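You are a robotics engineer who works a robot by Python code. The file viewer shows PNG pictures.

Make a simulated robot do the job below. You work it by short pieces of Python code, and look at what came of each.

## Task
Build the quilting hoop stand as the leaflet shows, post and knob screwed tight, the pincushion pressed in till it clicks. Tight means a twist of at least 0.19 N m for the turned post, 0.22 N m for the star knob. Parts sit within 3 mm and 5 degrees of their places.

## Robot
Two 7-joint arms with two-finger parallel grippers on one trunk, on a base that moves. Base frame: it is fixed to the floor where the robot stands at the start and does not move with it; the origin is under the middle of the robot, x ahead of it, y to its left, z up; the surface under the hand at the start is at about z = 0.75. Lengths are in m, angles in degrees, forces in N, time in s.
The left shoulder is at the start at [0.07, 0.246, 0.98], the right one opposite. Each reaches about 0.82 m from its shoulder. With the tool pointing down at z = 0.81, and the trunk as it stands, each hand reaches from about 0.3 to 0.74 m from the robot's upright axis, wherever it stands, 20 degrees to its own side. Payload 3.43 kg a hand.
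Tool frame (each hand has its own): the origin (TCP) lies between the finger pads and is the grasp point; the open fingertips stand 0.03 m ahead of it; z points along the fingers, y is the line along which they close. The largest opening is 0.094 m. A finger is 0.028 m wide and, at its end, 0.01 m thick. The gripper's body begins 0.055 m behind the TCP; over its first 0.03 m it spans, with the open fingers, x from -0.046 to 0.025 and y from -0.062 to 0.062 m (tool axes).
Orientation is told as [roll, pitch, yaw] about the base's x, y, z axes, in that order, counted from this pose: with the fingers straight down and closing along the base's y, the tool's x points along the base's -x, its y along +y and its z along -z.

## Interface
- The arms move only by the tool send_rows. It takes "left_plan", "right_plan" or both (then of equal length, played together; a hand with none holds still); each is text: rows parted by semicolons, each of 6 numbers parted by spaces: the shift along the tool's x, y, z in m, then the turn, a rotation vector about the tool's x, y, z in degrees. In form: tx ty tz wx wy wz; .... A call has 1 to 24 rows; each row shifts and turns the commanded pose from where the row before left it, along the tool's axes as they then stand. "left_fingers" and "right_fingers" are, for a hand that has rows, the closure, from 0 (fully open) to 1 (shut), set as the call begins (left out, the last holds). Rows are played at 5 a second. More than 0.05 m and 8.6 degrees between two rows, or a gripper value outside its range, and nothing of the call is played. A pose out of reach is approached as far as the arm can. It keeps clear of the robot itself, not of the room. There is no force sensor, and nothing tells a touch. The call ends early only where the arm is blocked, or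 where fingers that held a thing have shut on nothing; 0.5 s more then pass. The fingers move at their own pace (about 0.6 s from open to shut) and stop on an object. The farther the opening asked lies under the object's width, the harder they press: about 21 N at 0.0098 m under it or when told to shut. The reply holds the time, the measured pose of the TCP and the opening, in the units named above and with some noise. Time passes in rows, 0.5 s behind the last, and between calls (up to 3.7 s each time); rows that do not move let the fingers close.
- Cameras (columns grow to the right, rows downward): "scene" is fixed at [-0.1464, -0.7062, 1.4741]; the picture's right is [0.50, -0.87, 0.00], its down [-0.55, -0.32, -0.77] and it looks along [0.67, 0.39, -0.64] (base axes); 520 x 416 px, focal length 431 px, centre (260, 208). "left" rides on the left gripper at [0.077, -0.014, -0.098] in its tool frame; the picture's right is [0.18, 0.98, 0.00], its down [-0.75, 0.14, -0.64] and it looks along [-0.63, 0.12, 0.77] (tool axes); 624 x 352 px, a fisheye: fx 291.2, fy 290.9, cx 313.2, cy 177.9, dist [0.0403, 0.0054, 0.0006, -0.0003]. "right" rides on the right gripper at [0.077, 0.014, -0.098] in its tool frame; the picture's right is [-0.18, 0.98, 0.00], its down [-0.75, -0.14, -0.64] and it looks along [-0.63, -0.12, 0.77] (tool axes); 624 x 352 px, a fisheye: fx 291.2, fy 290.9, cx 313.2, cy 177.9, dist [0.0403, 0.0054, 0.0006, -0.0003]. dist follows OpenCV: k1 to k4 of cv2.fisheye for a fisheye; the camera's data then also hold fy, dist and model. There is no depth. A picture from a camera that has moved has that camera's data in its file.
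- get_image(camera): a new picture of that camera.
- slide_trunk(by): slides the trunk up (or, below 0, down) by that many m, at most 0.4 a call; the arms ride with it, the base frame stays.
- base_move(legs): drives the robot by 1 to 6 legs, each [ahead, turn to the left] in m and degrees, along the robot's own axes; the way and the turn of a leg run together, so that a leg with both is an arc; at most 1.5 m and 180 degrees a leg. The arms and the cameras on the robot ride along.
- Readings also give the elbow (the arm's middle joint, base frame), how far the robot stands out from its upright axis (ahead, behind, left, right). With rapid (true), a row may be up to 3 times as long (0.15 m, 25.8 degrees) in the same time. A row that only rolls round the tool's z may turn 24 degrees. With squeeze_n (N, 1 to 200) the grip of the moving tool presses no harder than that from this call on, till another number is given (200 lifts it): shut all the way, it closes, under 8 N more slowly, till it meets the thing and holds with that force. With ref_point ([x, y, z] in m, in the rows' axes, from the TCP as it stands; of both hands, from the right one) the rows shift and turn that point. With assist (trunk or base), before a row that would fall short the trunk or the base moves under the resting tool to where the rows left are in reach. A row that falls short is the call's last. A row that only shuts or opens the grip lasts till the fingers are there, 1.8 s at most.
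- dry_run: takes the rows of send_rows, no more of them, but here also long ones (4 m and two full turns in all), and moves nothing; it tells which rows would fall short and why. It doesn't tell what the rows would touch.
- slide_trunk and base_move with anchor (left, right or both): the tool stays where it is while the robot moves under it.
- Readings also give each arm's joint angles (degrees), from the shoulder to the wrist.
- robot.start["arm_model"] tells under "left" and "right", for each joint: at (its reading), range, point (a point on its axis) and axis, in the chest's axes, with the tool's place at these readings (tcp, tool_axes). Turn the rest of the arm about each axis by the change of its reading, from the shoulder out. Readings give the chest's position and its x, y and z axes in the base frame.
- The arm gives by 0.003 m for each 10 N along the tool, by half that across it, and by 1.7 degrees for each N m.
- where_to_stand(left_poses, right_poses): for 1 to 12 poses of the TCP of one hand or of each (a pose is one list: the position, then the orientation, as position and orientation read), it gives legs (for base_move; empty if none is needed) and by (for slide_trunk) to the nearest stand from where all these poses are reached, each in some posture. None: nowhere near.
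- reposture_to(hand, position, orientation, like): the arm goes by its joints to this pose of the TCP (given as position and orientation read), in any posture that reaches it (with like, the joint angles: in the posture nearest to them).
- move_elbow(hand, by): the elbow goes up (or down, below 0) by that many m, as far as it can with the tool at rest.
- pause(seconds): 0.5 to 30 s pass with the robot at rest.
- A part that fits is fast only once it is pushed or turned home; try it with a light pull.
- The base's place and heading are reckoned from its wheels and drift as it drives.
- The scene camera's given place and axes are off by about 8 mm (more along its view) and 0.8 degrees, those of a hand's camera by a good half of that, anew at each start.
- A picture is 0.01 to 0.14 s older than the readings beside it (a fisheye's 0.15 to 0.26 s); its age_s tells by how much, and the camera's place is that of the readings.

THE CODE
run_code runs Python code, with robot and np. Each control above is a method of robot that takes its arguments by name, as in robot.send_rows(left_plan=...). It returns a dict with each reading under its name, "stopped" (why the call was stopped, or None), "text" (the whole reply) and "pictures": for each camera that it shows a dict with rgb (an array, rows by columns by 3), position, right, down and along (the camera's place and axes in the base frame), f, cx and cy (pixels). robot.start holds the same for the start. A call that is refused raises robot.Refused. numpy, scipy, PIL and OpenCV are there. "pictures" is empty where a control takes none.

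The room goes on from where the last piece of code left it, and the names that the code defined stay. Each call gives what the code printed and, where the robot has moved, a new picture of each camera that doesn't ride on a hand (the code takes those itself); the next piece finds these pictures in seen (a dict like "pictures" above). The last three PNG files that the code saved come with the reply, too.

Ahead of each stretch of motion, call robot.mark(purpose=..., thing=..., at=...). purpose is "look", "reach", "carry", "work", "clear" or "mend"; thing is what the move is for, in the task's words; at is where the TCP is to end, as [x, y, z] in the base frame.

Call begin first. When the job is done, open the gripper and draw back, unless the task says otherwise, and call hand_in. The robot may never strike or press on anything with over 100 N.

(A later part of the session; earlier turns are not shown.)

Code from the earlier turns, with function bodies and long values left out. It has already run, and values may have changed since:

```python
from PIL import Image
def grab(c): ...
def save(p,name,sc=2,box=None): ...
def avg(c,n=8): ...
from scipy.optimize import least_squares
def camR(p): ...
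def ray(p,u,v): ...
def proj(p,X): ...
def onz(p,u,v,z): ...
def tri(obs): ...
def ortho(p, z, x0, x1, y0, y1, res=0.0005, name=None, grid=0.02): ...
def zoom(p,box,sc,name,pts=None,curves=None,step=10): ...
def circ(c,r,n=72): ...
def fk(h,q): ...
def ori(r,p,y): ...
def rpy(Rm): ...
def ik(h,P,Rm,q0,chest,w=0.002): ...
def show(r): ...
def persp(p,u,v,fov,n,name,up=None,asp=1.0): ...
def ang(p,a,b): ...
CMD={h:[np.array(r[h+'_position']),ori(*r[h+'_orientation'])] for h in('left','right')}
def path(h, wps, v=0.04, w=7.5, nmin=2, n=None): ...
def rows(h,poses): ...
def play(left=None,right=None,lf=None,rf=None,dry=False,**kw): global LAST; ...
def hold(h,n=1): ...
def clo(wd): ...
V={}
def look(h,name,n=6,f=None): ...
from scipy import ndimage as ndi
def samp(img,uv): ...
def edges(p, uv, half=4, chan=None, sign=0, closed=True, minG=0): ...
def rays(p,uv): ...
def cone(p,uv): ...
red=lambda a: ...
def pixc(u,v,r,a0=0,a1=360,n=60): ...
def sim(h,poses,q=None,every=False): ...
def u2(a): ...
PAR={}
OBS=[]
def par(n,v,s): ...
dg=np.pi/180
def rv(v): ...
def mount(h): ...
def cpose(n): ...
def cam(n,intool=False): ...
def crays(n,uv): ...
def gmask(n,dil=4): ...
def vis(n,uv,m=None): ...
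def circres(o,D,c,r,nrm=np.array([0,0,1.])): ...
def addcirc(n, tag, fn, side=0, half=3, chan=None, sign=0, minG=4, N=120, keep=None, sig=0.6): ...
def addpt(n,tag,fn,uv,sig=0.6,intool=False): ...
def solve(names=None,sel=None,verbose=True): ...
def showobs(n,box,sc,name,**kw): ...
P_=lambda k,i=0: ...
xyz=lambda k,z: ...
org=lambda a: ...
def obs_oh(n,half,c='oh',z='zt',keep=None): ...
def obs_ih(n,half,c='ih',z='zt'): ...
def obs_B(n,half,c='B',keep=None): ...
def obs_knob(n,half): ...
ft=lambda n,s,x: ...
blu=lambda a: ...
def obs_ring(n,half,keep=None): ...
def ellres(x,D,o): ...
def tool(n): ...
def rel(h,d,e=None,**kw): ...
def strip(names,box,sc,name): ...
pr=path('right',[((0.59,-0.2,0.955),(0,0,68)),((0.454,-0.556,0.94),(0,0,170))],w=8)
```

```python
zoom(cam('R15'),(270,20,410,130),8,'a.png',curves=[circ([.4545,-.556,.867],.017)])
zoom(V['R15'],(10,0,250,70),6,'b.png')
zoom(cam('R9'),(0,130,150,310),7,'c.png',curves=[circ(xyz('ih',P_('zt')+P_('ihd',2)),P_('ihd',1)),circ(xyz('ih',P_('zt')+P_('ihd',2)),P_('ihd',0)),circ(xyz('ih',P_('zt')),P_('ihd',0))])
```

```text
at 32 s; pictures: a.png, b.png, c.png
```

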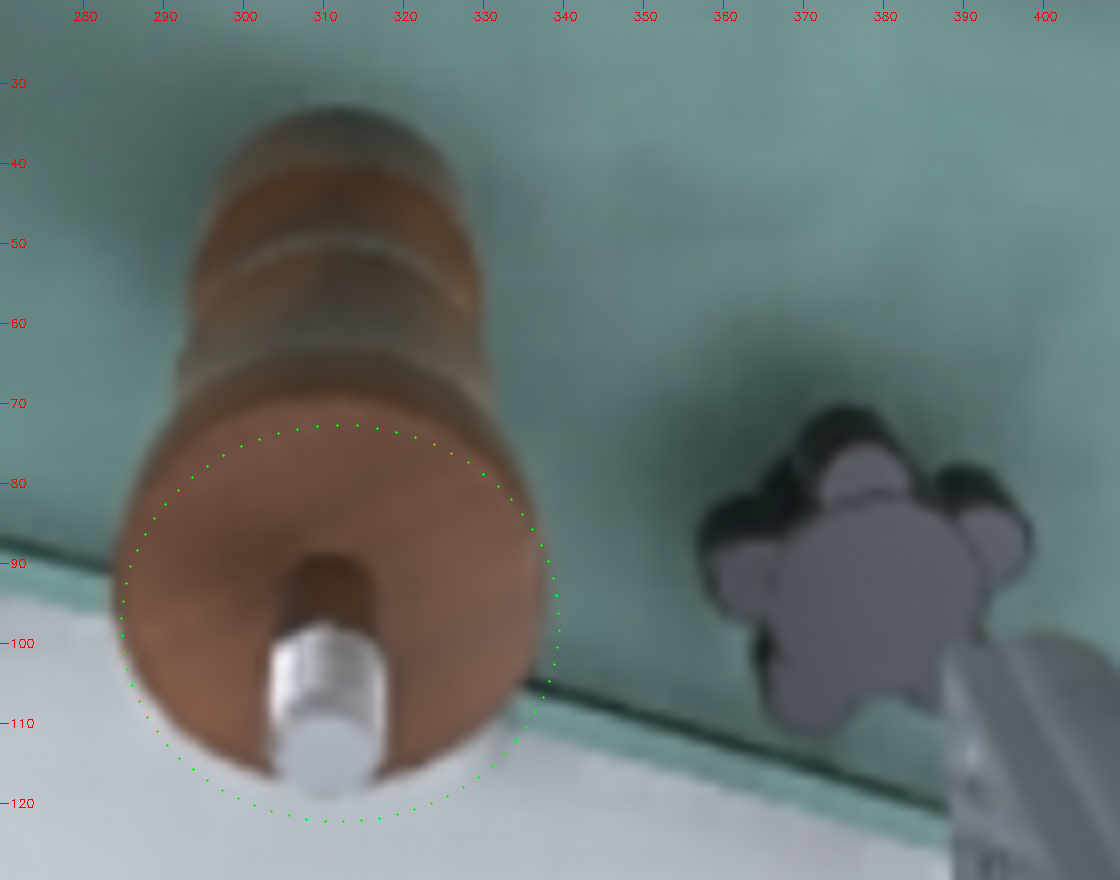

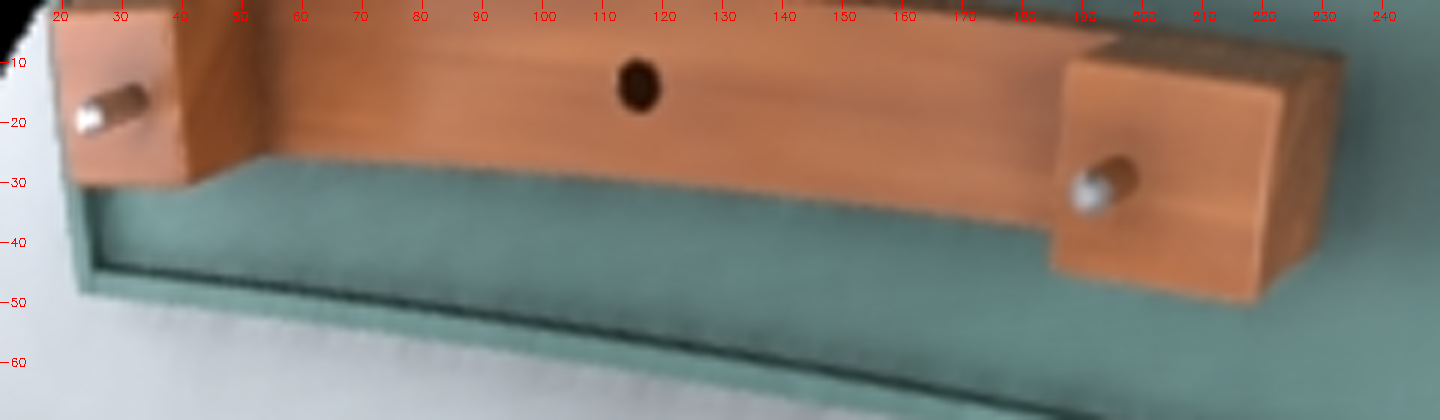

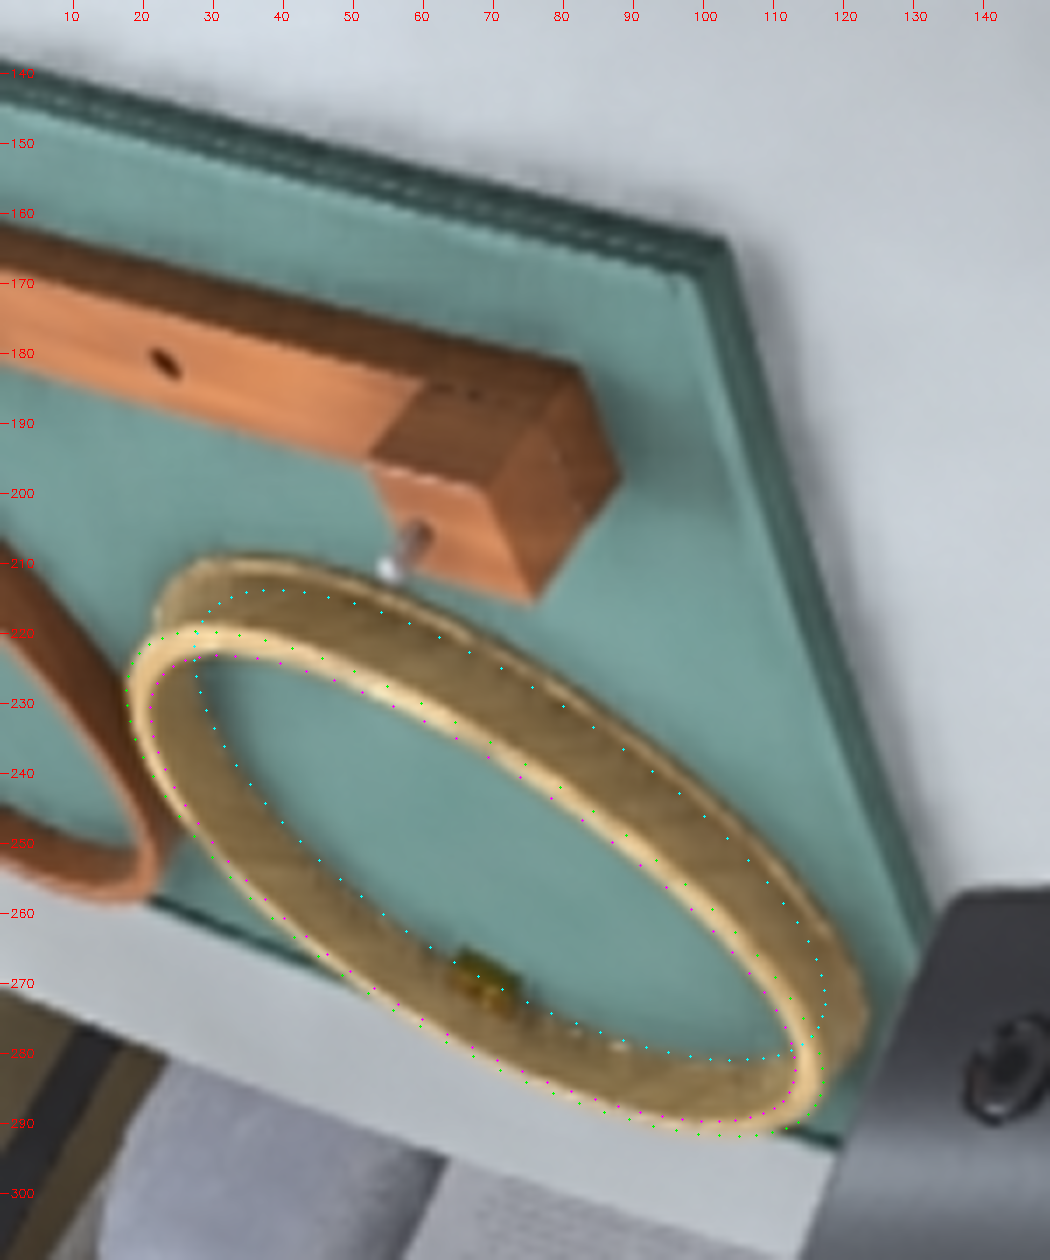

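```python
par('post',[.4555,-.557],.02);par('postd',[.017,.110,.016,.028],.005)
par('bar',[.570,-.401,58*dg],[.02,.02,.1]);par('bard',[.117,.015,.014,.034,.085,.093,.012],.005)
def barpt(a,b,h,c='bar',z='zt'):
    def f():
        d=PAR['bard'];A={'e':d[0],'i':d[4],'p':d[5],'0':0}[a[-1]]*(-1 if a[0]=='-' else 1);H={'0':0,'m':d[2],'t':d[3],'p':d[3]+d[6]}[h];th=P_(c,2)/dg
        return xyz(c,P_(z)+H)+A*u2(th)+b*d[1]*u2(th+90)
    return f
for n,L_ in {'R2':[('-e',1,'0',269,65.3),('-e',1,'t',265,75.5),('-e',-1,'t',254.8,99.7),('-i',-1,'t',281.5,110),('-i',1,'t',291.5,85.5),('0',0,'m',352,117.6),('-p',0,'p',276.5,100),('i',-1,'t',404,160)],
 'R15':[('0',0,'m',116,13.8),('-p',0,'p',191,32),('p',0,'p',24.5,19.5),('-i',-1,'t',187.3,9.3),('-e',-1,'t',223.3,15),('-e',1,'t',218.7,50.3),('-i',1,'t',184.5,44.3),('-e',-1,'0',233.5,8.5),('i',1,'t',41.3,30.7),('e',1,'t',21,30.3)],
 'R9':[('0',0,'m',23.3,181.4),('p',0,'p',55,211),('e',1,'0',82.3,182),('e',-1,'0',88.7,197.3),('e',-1,'t',76,216),('e',1,'t',69,199),('i',1,'t',52.3,195)]}.items():
    for a,b,h,u,v in L_: addpt(n,'bar%s%d%s'%(a,b,h),barpt(a,b,h),(u,v))
addpt('R14','studt',lambda:xyz('B',P_('zb')+P_('sth')),(283.2,165.3));obs_B('R14',5);obs_B('L14',5)
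addpt('R15','pst',lambda:xyz('post',P_('zt')+P_('postd',1)+P_('postd',3)),(310.3,114.3));addpt('R2','pst',lambda:xyz('post',P_('zt')+P_('postd',1)+P_('postd',3)),(148.8,97.3))
for n,uv in[('R2',(143,22.3)),('R3',(322,145.3)),('R4',(331.8,209.5)),('R6',(364.5,189)),('R15',(378.8,94))]: addpt(n,'knobc',lambda:xyz('knob',P_('zt')+P_('knobd',1)),uv)
dark=lambda a:-(a[...,1]+a[...,2])/2
for half in(4,2.5):
    for n in('R2','R15'): addcirc(n,'ptop',lambda:(xyz('post',P_('zt')+P_('postd',1)),P_('postd',0)),0,half,N=48)
    for n in('R2','R3','R5','R6','R15'): addcirc(n,'pbot',lambda:(xyz('post',P_('zt')),P_('postd',2)),1,half,dark,1,N=32)
    obs_oh('R15',half)
    solve(verbose=2 if half<3 else False)
```

```text
mright [-0.7 -0.9  2.3 -2.9  0.7 -2. ] +- [0.4 0.3 0.7 1.3 1.4 1.6]
mleft [-3.6 -2.1  5.6 -3.4  8.6 -6.2] +- [0.5 0.8 0.7 2.7 2.3 3.2]
zt [756.9] +- [0.7]
oh [ 574.  -707.2] +- [0.6 0.5]
ohd [112.5 120.4  18.4] +- [0.3 0.3 0.2]
vR3 [ 0.5  0.   0.4  3.2  0.3 -4.2] +- [0.4 0.5 0.5 2.1 1.8 1.9]
vR2 [ 1.3  0.1 -1.3 -0.5  4.1  0.9] +- [0.4 0.5 0.4 1.4 1.8 1.5]
ih [ 733.4 -506. ] +- [0.7 0.5]
ihd [103.2 111.3  22.1] +- [0.3 0.4 0.5]
B [700.7  -0.9 770.6] +- [0.4 0.4 0.6]
Bd [126.1  16.7 125.5] +- [0.3 0.4 0.3]
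ring [631.4  42.2] +- [0.4 0.4]
ringd [20.1 24.6  6.5] +- [0.1 0.1 0.3]
knob [ 402.4 -602.1] +- [0.5 0.5]
knobd [13.  25.8] +- [5.  0.5]
fd [ 0.8 -0.3 -0.1] +- [0.2 0.2 0.4]
vR4 [ 0.3 -0.4 -0.2  3.3  7.4 -0.2] +- [0.5 0.5 0.5 2.2 1.7 2.5]
vR5 [-0.9 -1.1 -1.8 -1.2  2.  -0.4] +- [0.4 0.5 0.5 2.  1.7 2. ]
vR6 [-1.5  0.6  0.1  0.1  1.7  1. ] +- [0.4 0.5 0.4 2.  1.7 2. ]
vR7 [ 0.2  0.1  1.1 -0.4  0.9  0.4] +- [0.4 0.6 0.5 2.2 1.6 2.9]
vR9 [-0.3 -1.3  0.  -8.9 -0.5 -0.8] +- [0.5 0.4 0.5 1.5 2.  1.7]
vL2 [ 0.5  0.3 -0.1  3.4 -3.8  1.8] +- [0.7 0.7 0.8 2.6 2.8 3.3]
vL9 [-0.6  0.4 -0.2 -0.7  3.2 -1.3] +- [0.5 0.5 0.5 2.3 2.3 3. ]
zb [773.1] +- [0.6]
sth [13.6] +- [0.4]
vR8 [0. 0. 0. 0. 0. 0.] +- [0.8 0.8 0.8 3.5 3.5 3.5]
vR10 [-0.1 -0.1  1.9 -3.1 -2.5 -1.4] +- [0.4 0.4 0.5 2.4 2.9 2.7]
vL10 [ 0.1 -0.7  1.5  5.6 -2.5  2.1] +- [0.5 0.5 0.4 2.2 2.1 3. ]
vR11 [0. 0. 0. 0. 0. 0.] +- [0.8 0.8 0.8 3.5 3.5 3.5]
vL11 [0. 0. 0. 0. 0. 0.] +- [0.8 0.8 0.8 3.5 3.5 3.5]
vR12 [0. 0. 0. 0. 0. 0.] +- [0.8 0.8 0.8 3.5 3.5 3.5]
vL12 [0. 0. 0. 0. 0. 0.] +- [0.8 0.8 0.8 3.5 3.5 3.5]
vR15 [ 0.2  0.5 -0.1  2.5  1.7  3.8] +- [0.6 0.5 0.5 1.9 2.3 1.8]
post [ 457.3 -555.4] +- [0.4 0.4]
postd [ 16.8 109.6  15.6  26.6] +- [0.1 0.5 0.1 0.6]
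bar [ 574.6 -400.   958.7] +- [0.4 0.5 2.2]
bard [115.4  15.5  13.1  34.4  84.   93.7  12.7] +- [0.3 0.2 0.8 0.5 0.3 0.5 0.7]
vR14 [ 0.4  0.9 -0.8  1.5  1.   1.5] +- [0.5 0.5 0.5 2.7 2.5 3.4]
vL14 [ 0.1  0.7 -0.6  1.8 -0.6 -0.6] +- [0.5 0.5 0.4 2.2 2.1 3.2]
L9.f-11:1/2.0 R9.r_ot:9/0.8 L9.r_ot:10/0.7 R2.r_ot:14/0.6 R2.r_it:24/0.9 L10.studb:1/0.9 R10.r_it:15/0.9 L10.r_ot:10/1.8 R10.B_b:25/0.8 R2.bar-i1t:1/0.8 R2.bar-p0p:1/0.7 R2.bari-1t:1/0.6 R9.bare-10:1/0.7 R9.bari1t:1/0.8 R14.studt:1/0.8
at 32 s; pictures: none, as the robot has not moved
```

```python
def fitcirc(p,c,r,half=6,n=None,N=48,free_r=False,**kw):
    c=np.array(c,float)
    for hf in(half,3,2):
        uv=proj(p,circ(c,r,N));e,ok,g=edges(p,uv,hf,**kw)
        if n: ok&=vis(n,uv)
        D=rays(p,e[ok]);s=least_squares(lambda x:np.r_[circres(p['position'],D,np.r_[x[:2],c[2]],x[2]),0 if free_r else (x[2]-r)*1e5],np.r_[c[:2],r],loss='soft_l1',f_scale=.5,x_scale=.001)
        c[:2]=s.x[:2];r=s.x[2]
    return c,r,np.median(abs(s.fun)),ok.sum()
r=play(right=path('right',[((0.4585,-0.5555,0.90),(0,0,170))],v=.025));look('right','R16')
c,rr,e,k=fitcirc(cam('R16'),[.4573,-.5554,.8665],.0168,n='R16');print(c,e,k,c-tool('R16')[0])
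if e<.6 and k>30 and np.linalg.norm((c-tool('R16')[0])[:2])<.004:
    r=play(right=path('right',[((0.4585,-0.5555,0.858),(0,0,170))],v=.025));look('right','R17')
    c,rr,e,k=fitcirc(cam('R17'),[.4573,-.5554,.8665],.0168,n='R17');print(c,e,k,c-tool('R17')[0])
```

```text
right n 4 t 33.5 [0.4581, -0.5536, 0.9003] [-0.1, 0.0, 169.9] open 0.0746 err mm [-0.4  1.9  0.3] [ 0.1 -0.  -0.1] q [98.1, 126.8, 90.9, 122.0, -47.7, -122.6, -132.6] el [0.1326, -0.4956, 1.0393]
[ 0.4576 -0.5554  0.8665] 0.4708026193926041 48 [-0.0005 -0.0018 -0.0338]
right n 4 t 35.0 [0.4576, -0.5549, 0.8584] [-0.1, 0.0, 169.9] open 0.0746 err mm [-0.9  0.6  0.4] [ 0.1 -0.  -0.1] q [101.2, 128.0, 81.9, 122.1, -56.8, -115.7, -137.1] el [0.1277, -0.496, 1.0241]
[ 0.4568 -0.5554  0.8665] 0.31083612811248307 48 [-0.0008 -0.0005  0.0081]
at 35 s; pictures: scene, r.png
```

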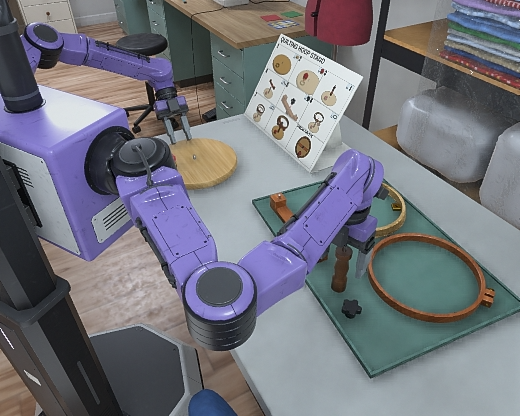

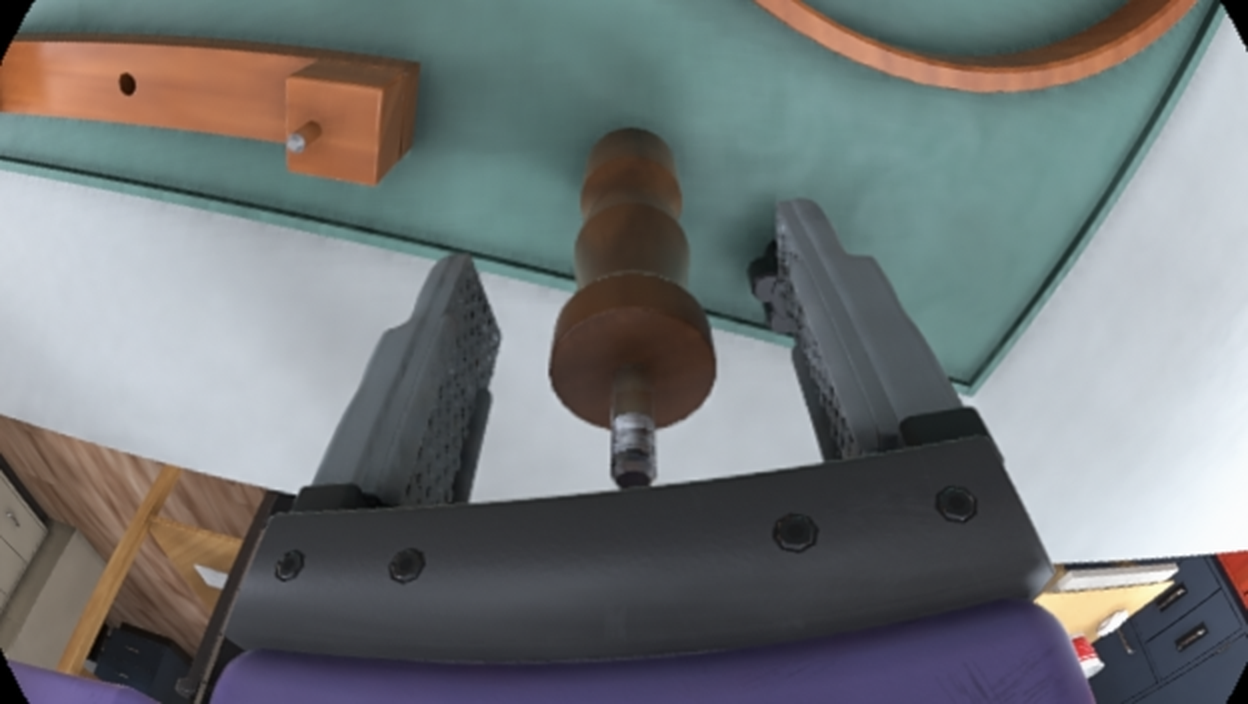

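```python
r=play(right=rel('right',[-.0006,-.0005,0],n=1)*4,rf=1.0);look('right','R18',f='a.png')
assert .030<r['right_opening']<.036
robot.mark(purpose='carry',thing='turned post',at=[0.701,-0.001,0.885])
pr=path('right',[((0.461,-0.552,0.915),(0,0,173)),((0.52,-0.46,0.965),(0,0,195)),((0.64,-0.2,0.965),(0,0,245)),((0.7015,-0.002,0.95),(0,0,272))],v=.036)
print(len(pr));sim('right',pr);play(right=pr,dry=True)
```

```text
right n 4 t 36.1 [0.4574, -0.5547, 0.8582] [-0.2, 0.1, 169.9] open 0.0327 err mm [-0.5  1.3  0.2] [ 0.2 -0.1 -0.1] q [101.3, 128.1, 81.8, 122.2, -56.9, -115.6, -137.3] el [0.1282, -0.4934, 1.0245]
21
end [  88.   16.  105.   87.  -44. -132. -153.] 0.0 [ 0.5669 -0.298   1.0563]
21 every row is in reach
at 36 s; pictures: scene, a.png
```

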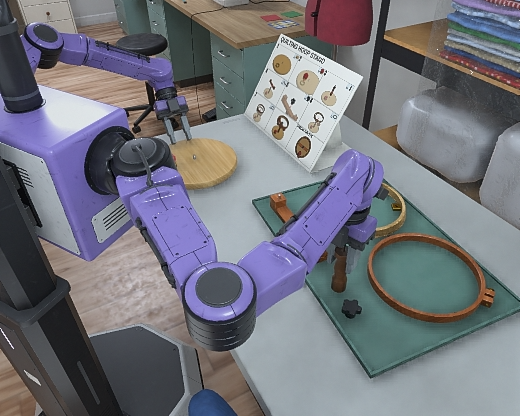

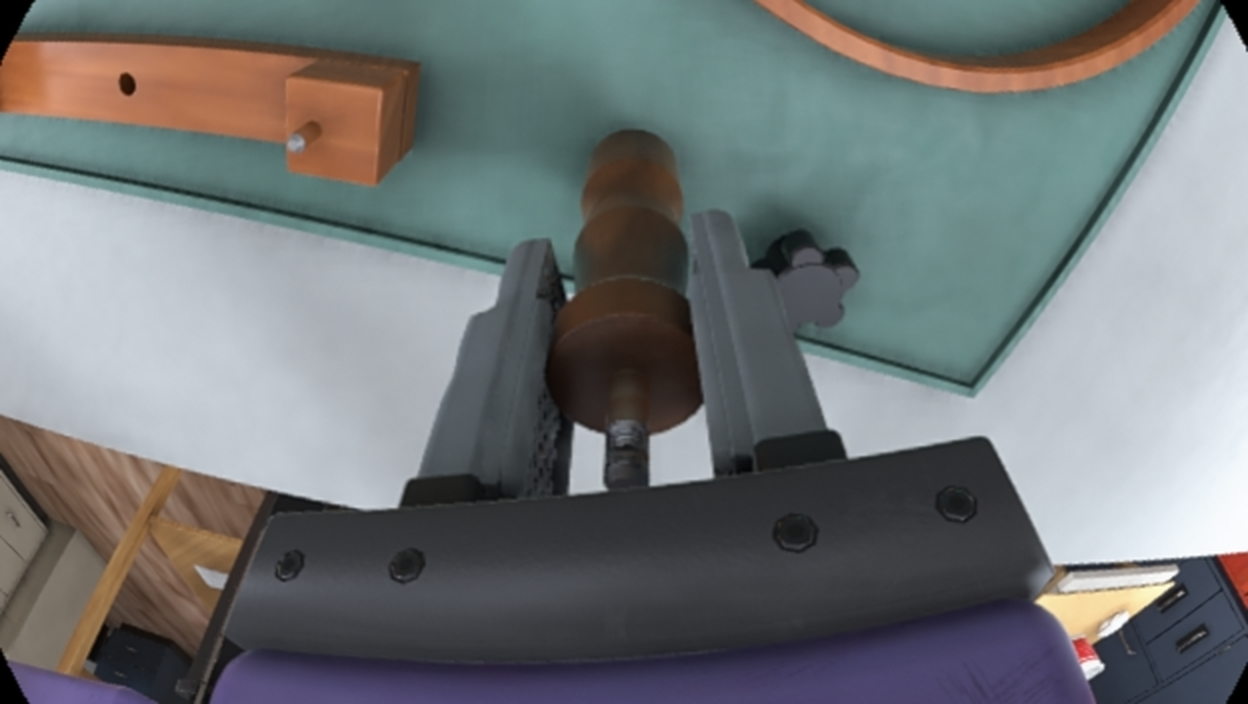

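```python
r=play(right=pr);look('right','R19');look('left','L19')
zoom(V['R19'],(260,30,370,250),5,'a.png')
```

```text
right n 21 t 40.8 [0.6998, -0.0019, 0.9489] [0.2, 0.2, -88.0] open 0.0327 err mm [-1.7  0.1 -1.1] [ 0.2 -0.2 -0. ] q [87.9, 16.0, 104.9, 87.6, -45.0, -131.1, -153.4] el [0.5682, -0.2994, 1.0597]
at 41 s; pictures: scene, r.png, l.png, a.png
```

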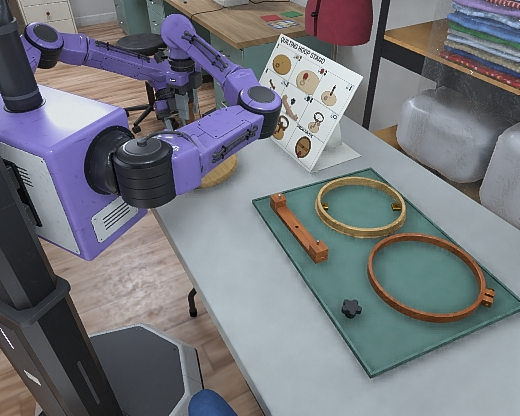

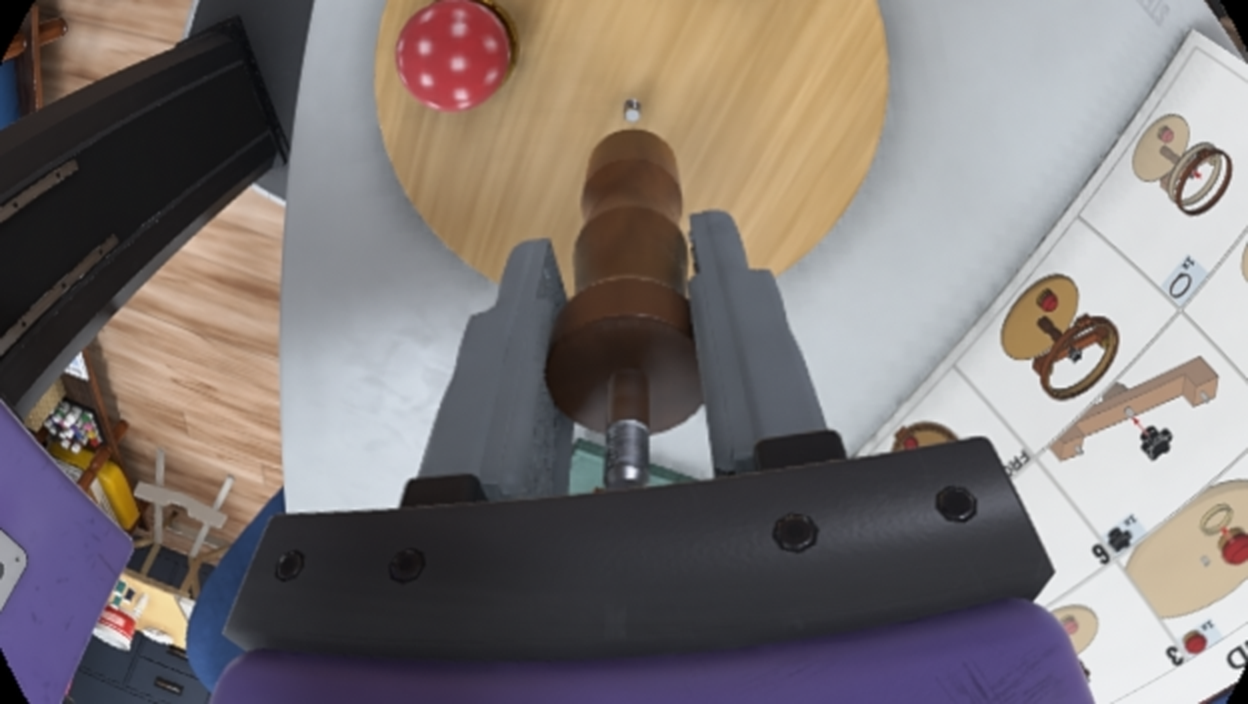

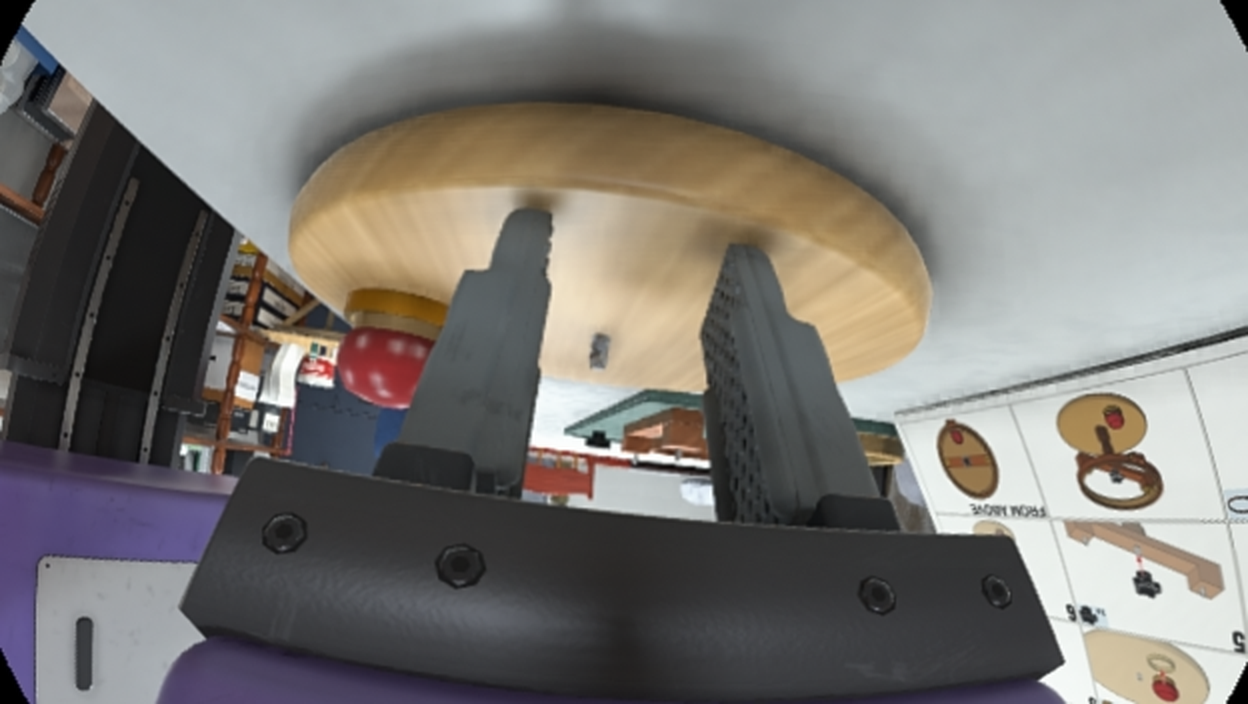

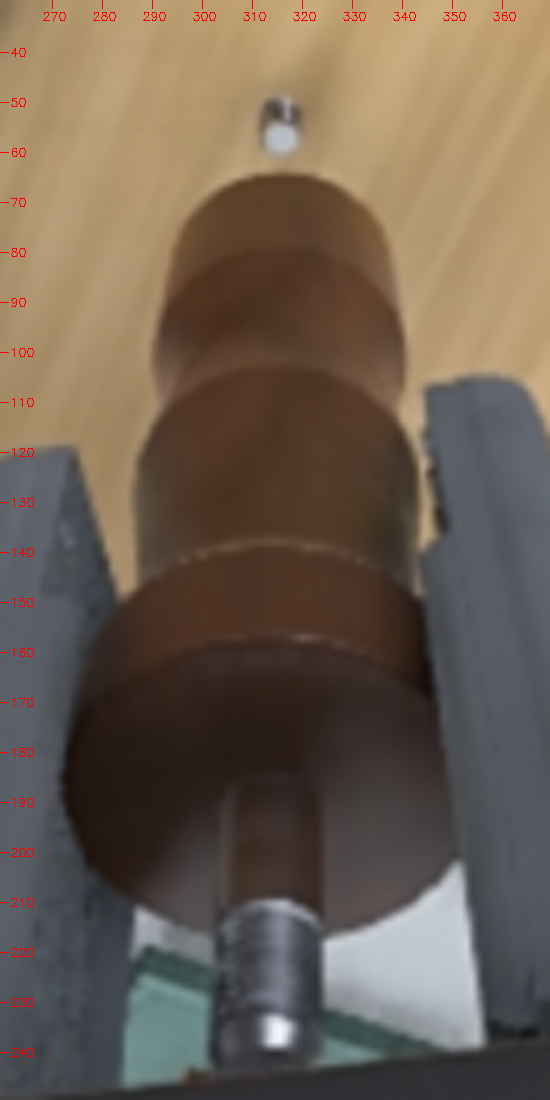

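```python
def fitc_tool(n,c,r,side=0,half=5,N=48,free_r=False,**kw):
    p=cam(n,True);c=np.array(c,float)
    for hf in(half,3,2):
        X=circ(c,r,N);uv=proj(p,X);e,ok,g=edges(p,uv,hf,**kw);ok&=vis(n,uv,gmask(n,2))
        if side: ok&=((X-c)[:,:2]*(p['position']-X)[:,:2]).sum(1)*side>0
        D=rays(p,e[ok]);s=least_squares(lambda x:np.r_[circres(p['position'],D,np.r_[x[:2],c[2]],x[2]),0 if free_r else (x[2]-r)*1e5],np.r_[c[:2],r],loss='soft_l1',f_scale=.5,x_scale=.001)
        c[:2]=s.x[:2];r=s.x[2]
    print('fit',c,round(r,4),round(np.median(abs(s.fun)),2),ok.sum());return c
for n in('R17','R18','R19'):
    pb=fitc_tool(n,[0,0,.1013],.0156,1);pt_=fitc_tool(n,[0,0,-.0083],.0168)
fitc_tool('R19',[0,0,.1013],.0156,1,free_r=True);fitc_tool('R19',[0,0,-.0083],.0168,free_r=True)
addpt('R19','studt',lambda:xyz('B',P_('zb')+P_('sth')),(315.8,57));obs_B('R19',4)
solve(names=['vR19'],sel=lambda o:o['n']=='R19',verbose=2)
P,Q=tool('R19');print('foot',P+Q@pb,'top',P+Q@pt_,'stud',onz(cam('R19'),315.8,57,P_('zb')+P_('sth')),rpy(Q))
```

```text
fit [-0.0002  0.0012  0.1013] 0.0156 0.09 21
fit [-0.0005  0.0007 -0.0083] 0.0168 0.2 48
fit [-0.0008  0.0018  0.1013] 0.0156 0.17 21
fit [-0.0018 -0.     -0.0083] 0.0168 0.37 23
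fit [-0.0008  0.0017  0.1013] 0.0156 0.19 21
fit [-0.0023 -0.0006 -0.0083] 0.0168 0.24 24
fit [-0.0013  0.0016  0.1013] 0.016 0.09 21
fit [-0.0023 -0.0006 -0.0083] 0.0168 0.21 24
vR19 [-1.3 -0.8  0.3 -3.3  5.4  0. ] +- [0.5 0.6 0.3 2.6 2.3 3.5]

foot [ 0.7    -0.0034  0.8479] top [ 0.6979 -0.005   0.9575] stud [ 0.7008 -0.0007  0.7867] [ -0.115    0.02   -87.9999]
at 41 s; pictures: none, as the robot has not moved
```

```python
def align(a):
    a=np.array(a,float)/np.linalg.norm(a);w=np.cross(a,[0,0,1.]);return rv(w)
foot=np.array([-.001,.0017,.1013]);Rc=align(foot-np.array([-.002,-.0002,-.0083]))
OFF=np.array([-.003,-.0007,-.0008])
def pose_at(X,psi): Q=ori(0,0,psi)@Rc;return (np.array(X)-Q@foot-OFF,Q)
def wp(pose,psi): e=rpy(pose[1]);e[2]+=360*np.round((psi-e[2])/360);return (pose[0],e)
r=play(right=path('right',[wp(pose_at([.7008,-.0008,.792],272),272)],v=.02));look('right','R20');look('left','L20')
obs_B('R20',4);solve(names=['vR20'],sel=lambda o:o['n']=='R20',verbose=2);P,Q=tool('R20');print(P+Q@foot,P-CMD['right'][0])
strip(['L19','L20'],(265,155,345,255),8,'a.png')
```

```text
right n 5 t 42.5 [0.7037, 0.0018, 0.8935] [-1.0, -0.4, -88.0] open 0.0327 err mm [-0.1 -0.  -0.6] [ 0.1  0.  -0. ] q [80.9, 15.0, 104.5, 86.6, -53.2, -128.0, -156.7] el [0.5662, -0.2938, 1.0229]
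vR20 [-0.4  0.6  0.3  2.1  1.  -0.1] +- [0.5 0.6 0.2 2.8 2.6 3.5]

[0.7032 0.0009 0.7925] [-0.0005  0.0006 -0.0003]
at 42 s; pictures: scene, r.png, l.png, a.png
```

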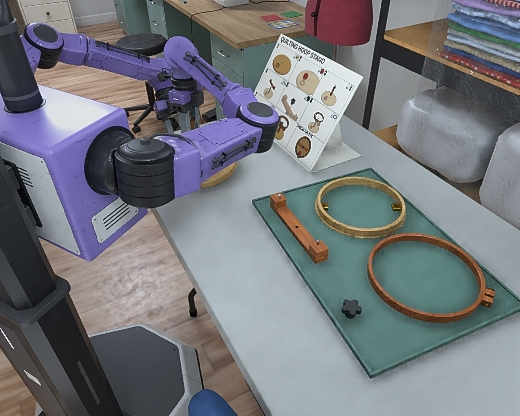

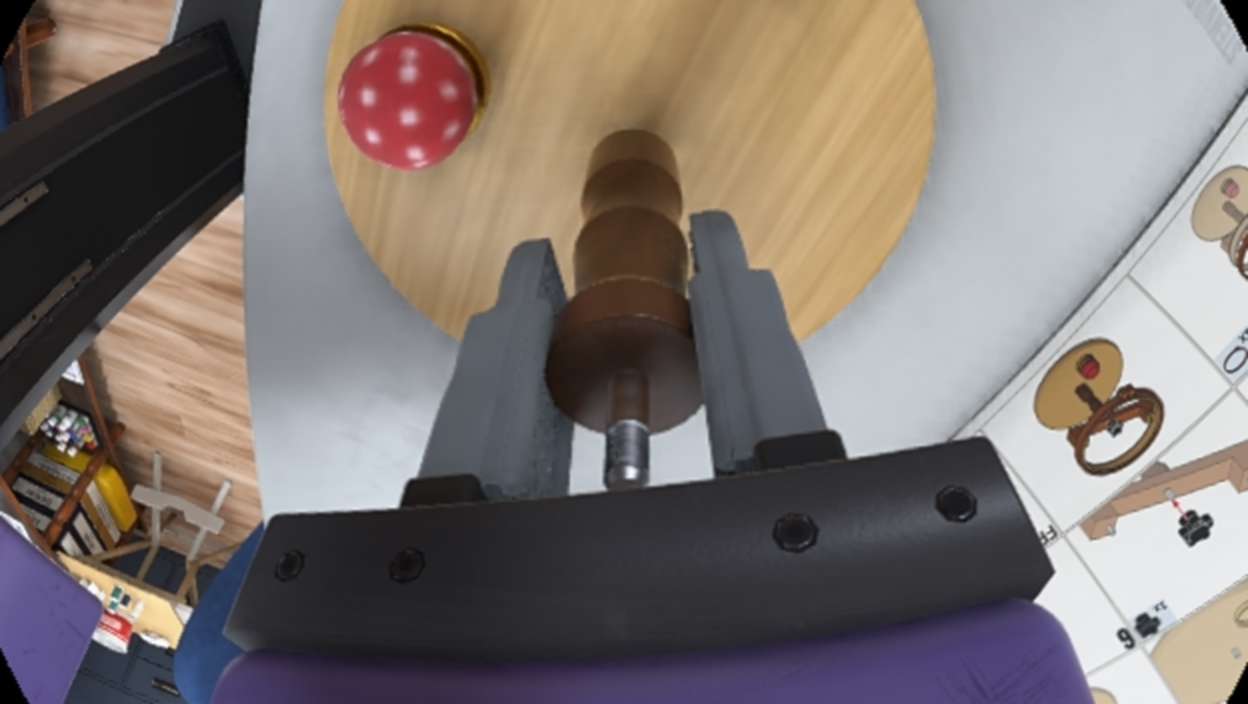

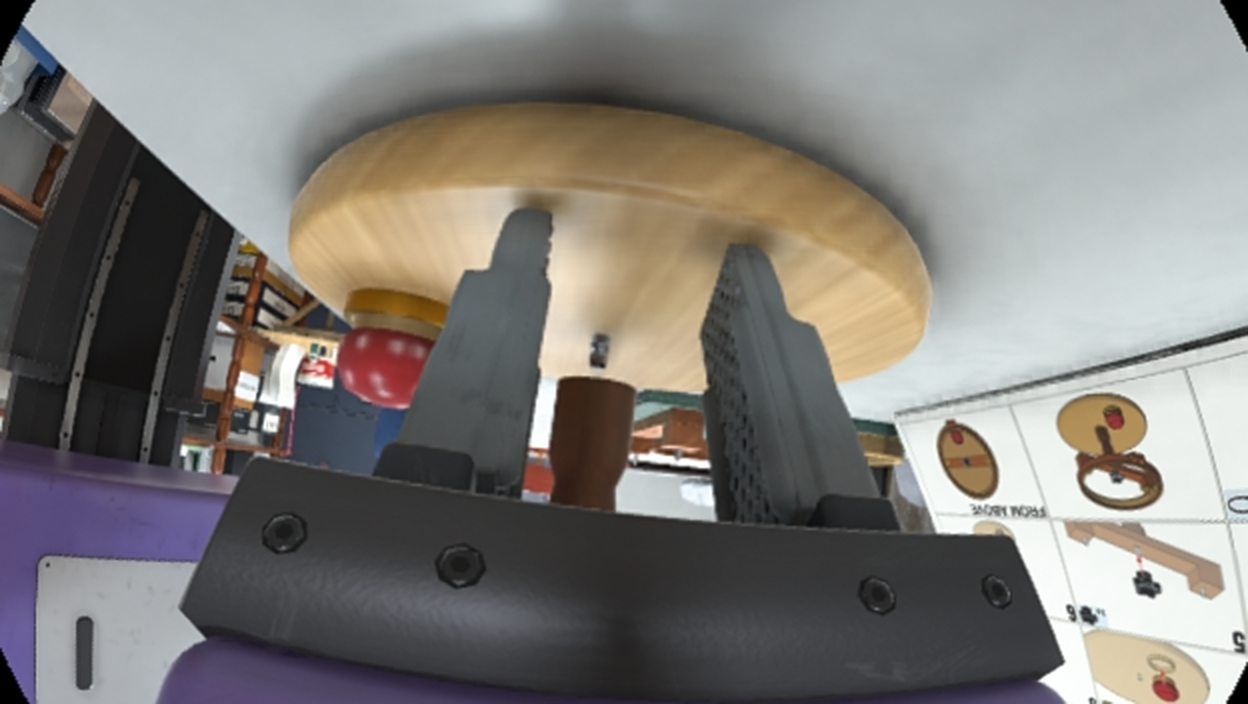

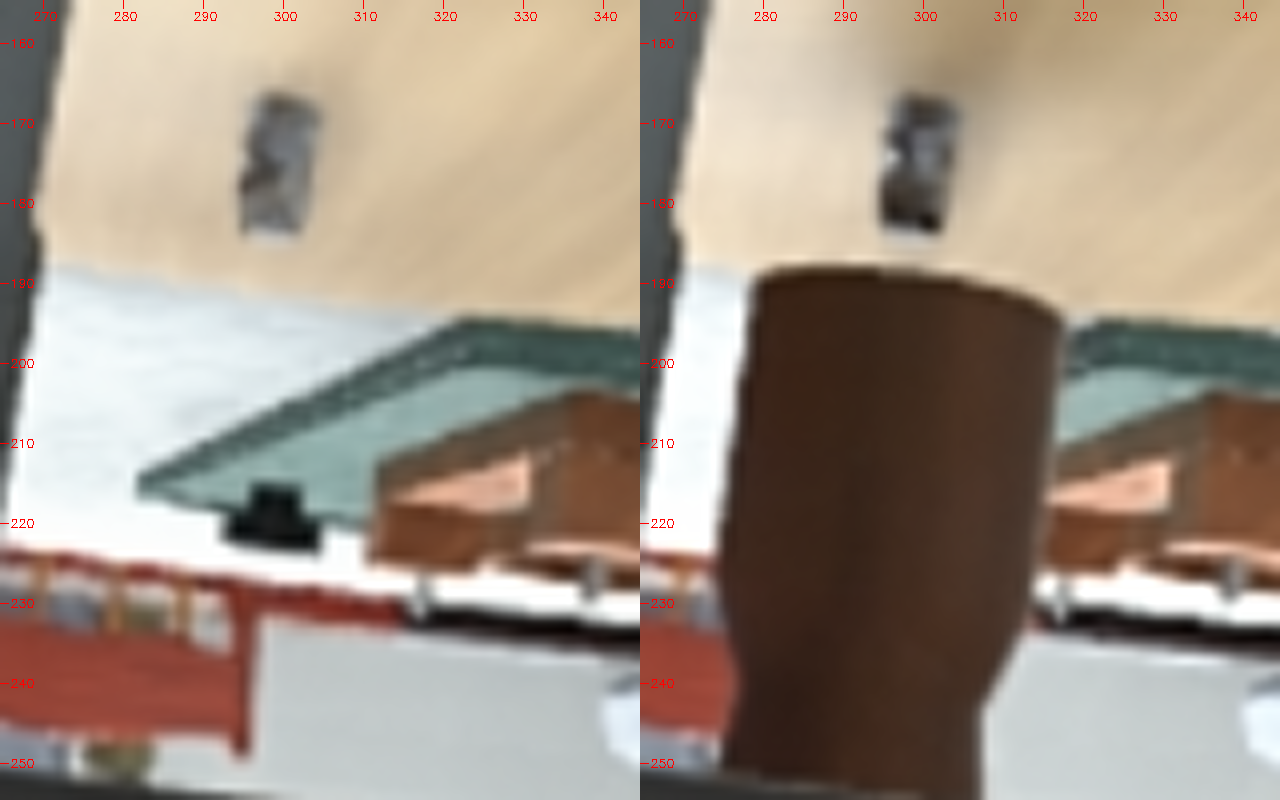

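```python
def dots(n,c=None):
    p=cam(n);c=xyz('ring',P_('zb')+.0235) if c is None else c;uv=proj(p,c);rad=.024/np.linalg.norm(c-p['position'])*291
    g=ndi.gaussian_filter(p['rgb'][...,1],.8);yy,xx=np.mgrid[:352,:624];m=np.hypot(xx-uv[0],yy-uv[1])<rad*.9
    bg=np.median(g[m]);lab,k=ndi.label(m&(g>bg+.4*(g[m].max()-bg)));out=[]
    for i in range(1,k+1):
        mm=lab==i
        if mm.sum()<5 or (ndi.binary_dilation(mm)&~m).any(): continue
        w=(g-bg)*mm;q=np.array([(w*xx).sum(),(w*yy).sum()])/w.sum();d=ray(p,*q);s=np.array([1/.024,1/.024,1/.0198]);o=(p['position']-c)*s;dd=d*s
        a,b,cc=dd@dd,o@dd,o@o-1
        if b*b-a*cc>0: out.append((q,p['position']+d*(-b-np.sqrt(b*b-a*cc))/a))
    return out
ref=dots('R20');print([x for _,x in ref])
for i,(q,X) in enumerate(ref): par('dot%d'%i,X,.005)
ND=len(ref)
def obs_dots(n):
    for q,X in dots(n):
        d=[np.linalg.norm((X-PAR['dot%d'%i])[:2]) for i in range(ND)];i=int(np.argmin(d))
        if d[i]<.004: addpt(n,'dot%d'%i,lambda i=i:PAR['dot%d'%i],q,.4)
for n in('R14','R19','R20'): obs_dots(n)
solve(names=['vR14','vR19','vR20']+['dot%d'%i for i in range(ND)],sel=lambda o:o['n'] in('R14','R19','R20'),verbose=2)
for n in('R19','R20'): P,Q=tool(n);print(P+Q@foot,P-V[n]['cmd'][0],[(o['tag'],len(o['uv'])) for o in OBS if o['n']==n])
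print(onz(cam('R19'),315.8,57,P_('zb')+P_('sth')))
```

```text
[array([0.6416, 0.0553, 0.8109]), array([0.6268, 0.0505, 0.8148]), array([0.6511, 0.0445, 0.8077]), array([0.6385, 0.0406, 0.8155]), array([0.6481, 0.0314, 0.8076]), array([0.6239, 0.0373, 0.8149])]
vR14 [ 0.5  1.3 -0.9  0.4  0.8 -0.3] +- [0.3 0.4 0.4 2.4 2.3 3.1]
vR19 [-1.2 -1.2  0.2 -2.9  6.   1.1] +- [0.5 0.5 0.3 2.5 2.2 3. ]
vR20 [-0.5  0.4  0.4  2.7  0.7  1.2] +- [0.4 0.4 0.2 2.5 2.3 3.1]
dot0 [641.1  54.9 810.2] +- [1.1 0.5 2.9]
dot1 [626.3  50.1 814. ] +- [0.3 0.3 0.6]
dot2 [651.   44.3 807.8] +- [1.  0.6 3. ]
dot3 [638.1  40.3 814.8] +- [0.3 0.3 0.6]
dot4 [648.3  31.4 808.4] +- [1.  0.7 2.8]
dot5 [623.3  36.9 814.2] +- [0.3 0.3 0.6]
R14.studt:1/0.7
[ 0.7001 -0.0039  0.8478] [-0.0029 -0.0011 -0.0009] [('studt', 1), ('B_t', 48), ('dot0', 1), ('dot1', 1), ('dot2', 1), ('dot3', 1), ('dot4', 1), ('dot5', 1)]
[0.7031 0.0008 0.7926] [-0.0006  0.0004 -0.0002] [('B_t', 49), ('dot0', 1), ('dot1', 1), ('dot2', 1), ('dot3', 1), ('dot4', 1), ('dot5', 1)]
[ 0.7009 -0.0009  0.7867]
at 42 s; pictures: none, as the robot has not moved
```

```python
OFF=OFF+.0024*u2(58)+.0003*u2(-32)+[0,0,.0006];print(OFF)
def loc(n,dots_=True,keep=None,v=False):
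    for hf in(5,2.5):
        obs_B(n,hf,keep=keep)
        if dots_:
            try: obs_dots(n)
            except Exception as ex: pass
        solve(names=['v'+n],sel=lambda o:o['n']==n,verbose=False)
    if v: print((PAR['v'+n]*1000).round(1),[(o['tag'],len(o['uv'])) for o in OBS if o['n']==n])
    return tool(n)
r=play(right=[pose_at([.7008,-.0008,z],272) for z in(.7905,.789,.786,.783)]);look('right','R21');look('left','L21')
P,Q=loc('R21',v=True);print(P+Q@foot,P-CMD['right'][0])
strip(['L20','L21'],(265,155,345,255),8,'a.png')
```

```text
[-0.0015  0.0012 -0.0002]
right n 4 t 43.7 [0.7017, 0.0011, 0.8861] [-1.0, -0.5, -88.0] open 0.0327 err mm [-0.6  1.2  1.6] [ 0.  0. -0.] q [80.1, 15.6, 104.2, 87.6, -54.4, -127.1, -156.9] el [0.5647, -0.2968, 1.0181]
[-1.  -0.2  0.1  3.2  1.5  2.6] [('B_t', 49), ('dot0', 1), ('dot2', 1), ('dot1', 1), ('dot3', 1), ('dot4', 1), ('dot5', 1)]
[ 0.7005 -0.0007  0.7849] [-0.0016  0.0009  0.0017]
at 44 s; pictures: scene, r.png, l.png, a.png
```

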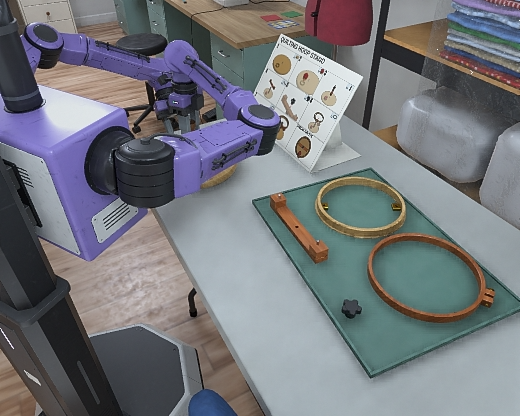

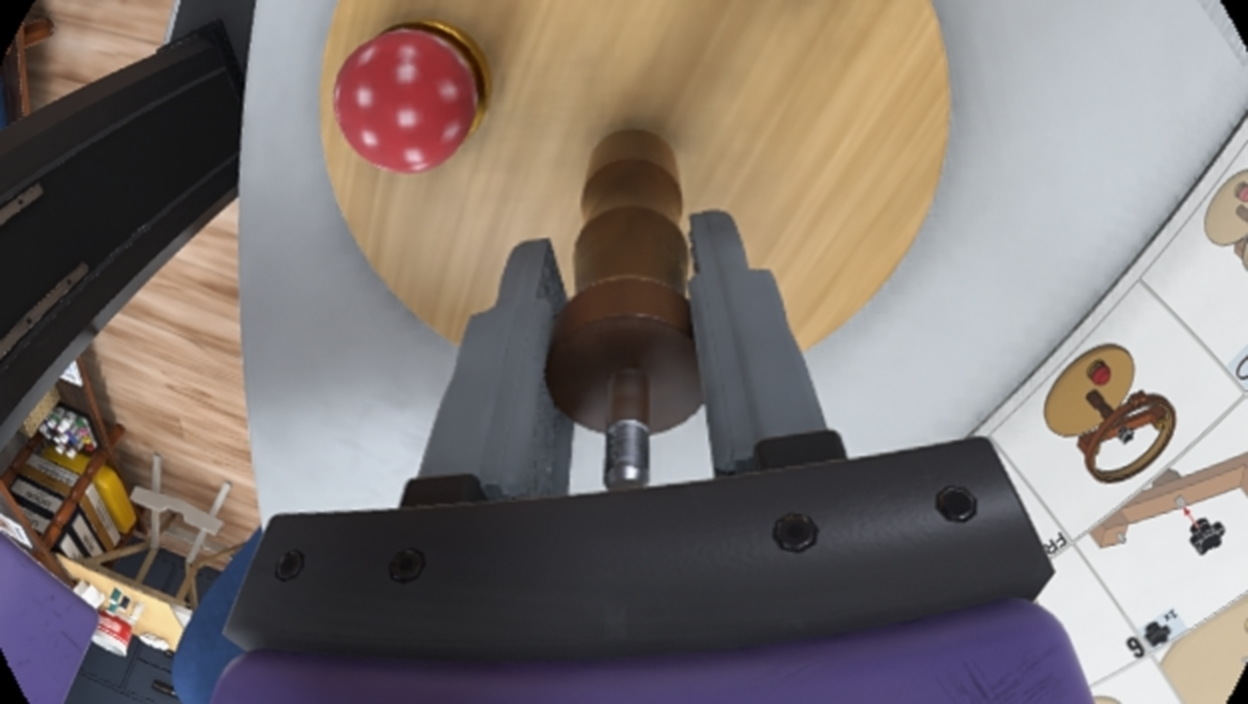

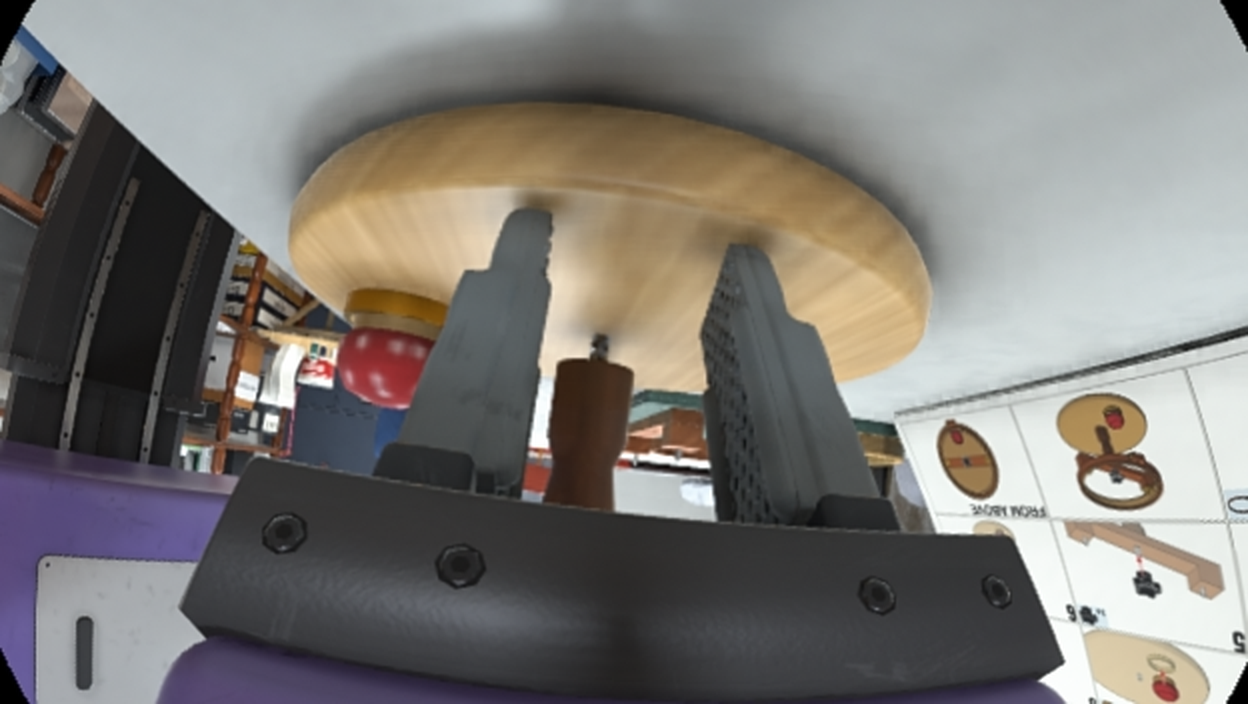

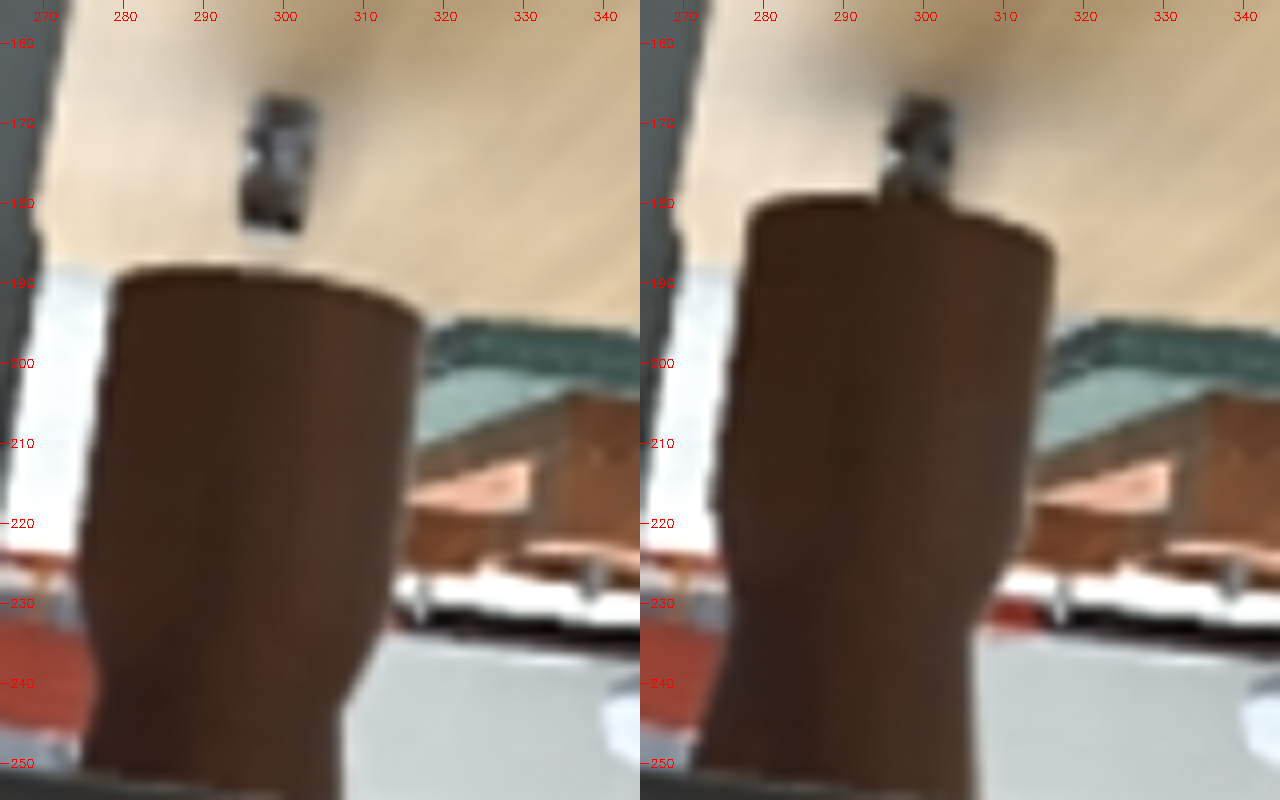

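```python
robot.mark(purpose='work',thing='turned post',at=[0.701,0.0,0.875])
OFF=OFF-.0011*u2(-32)
r=play(right=[pose_at([.7008,-.0008,.783],a) for a in(272,266,258,250,242)]);look('right','R22');look('left','L22')
P,Q=loc('R22',v=True);print(P+Q@foot,P-CMD['right'][0])
strip(['L21','L22'],(265,155,345,255),8,'a.png')
```

```text
right n 5 t 45.2 [0.7037, 0.0003, 0.8844] [-1.2, -0.5, -118.0] open 0.0327 err mm [-0.5  1.2 -0.1] [ 0.1  0.2 -0. ] q [83.4, 16.6, 100.0, 87.2, -54.0, -121.3, -130.6] el [0.5642, -0.2994, 1.0319]
[-1.2 -0.5 -0.2  4.  -1.1  4.9] [('dot5', 1), ('B_t', 50), ('dot0', 1), ('dot2', 1), ('dot4', 1), ('dot1', 1), ('dot3', 1)]
[ 0.7014 -0.0013  0.7829] [-0.0016  0.0007 -0.0003]
at 45 s; pictures: scene, r.png, l.png, a.png
```

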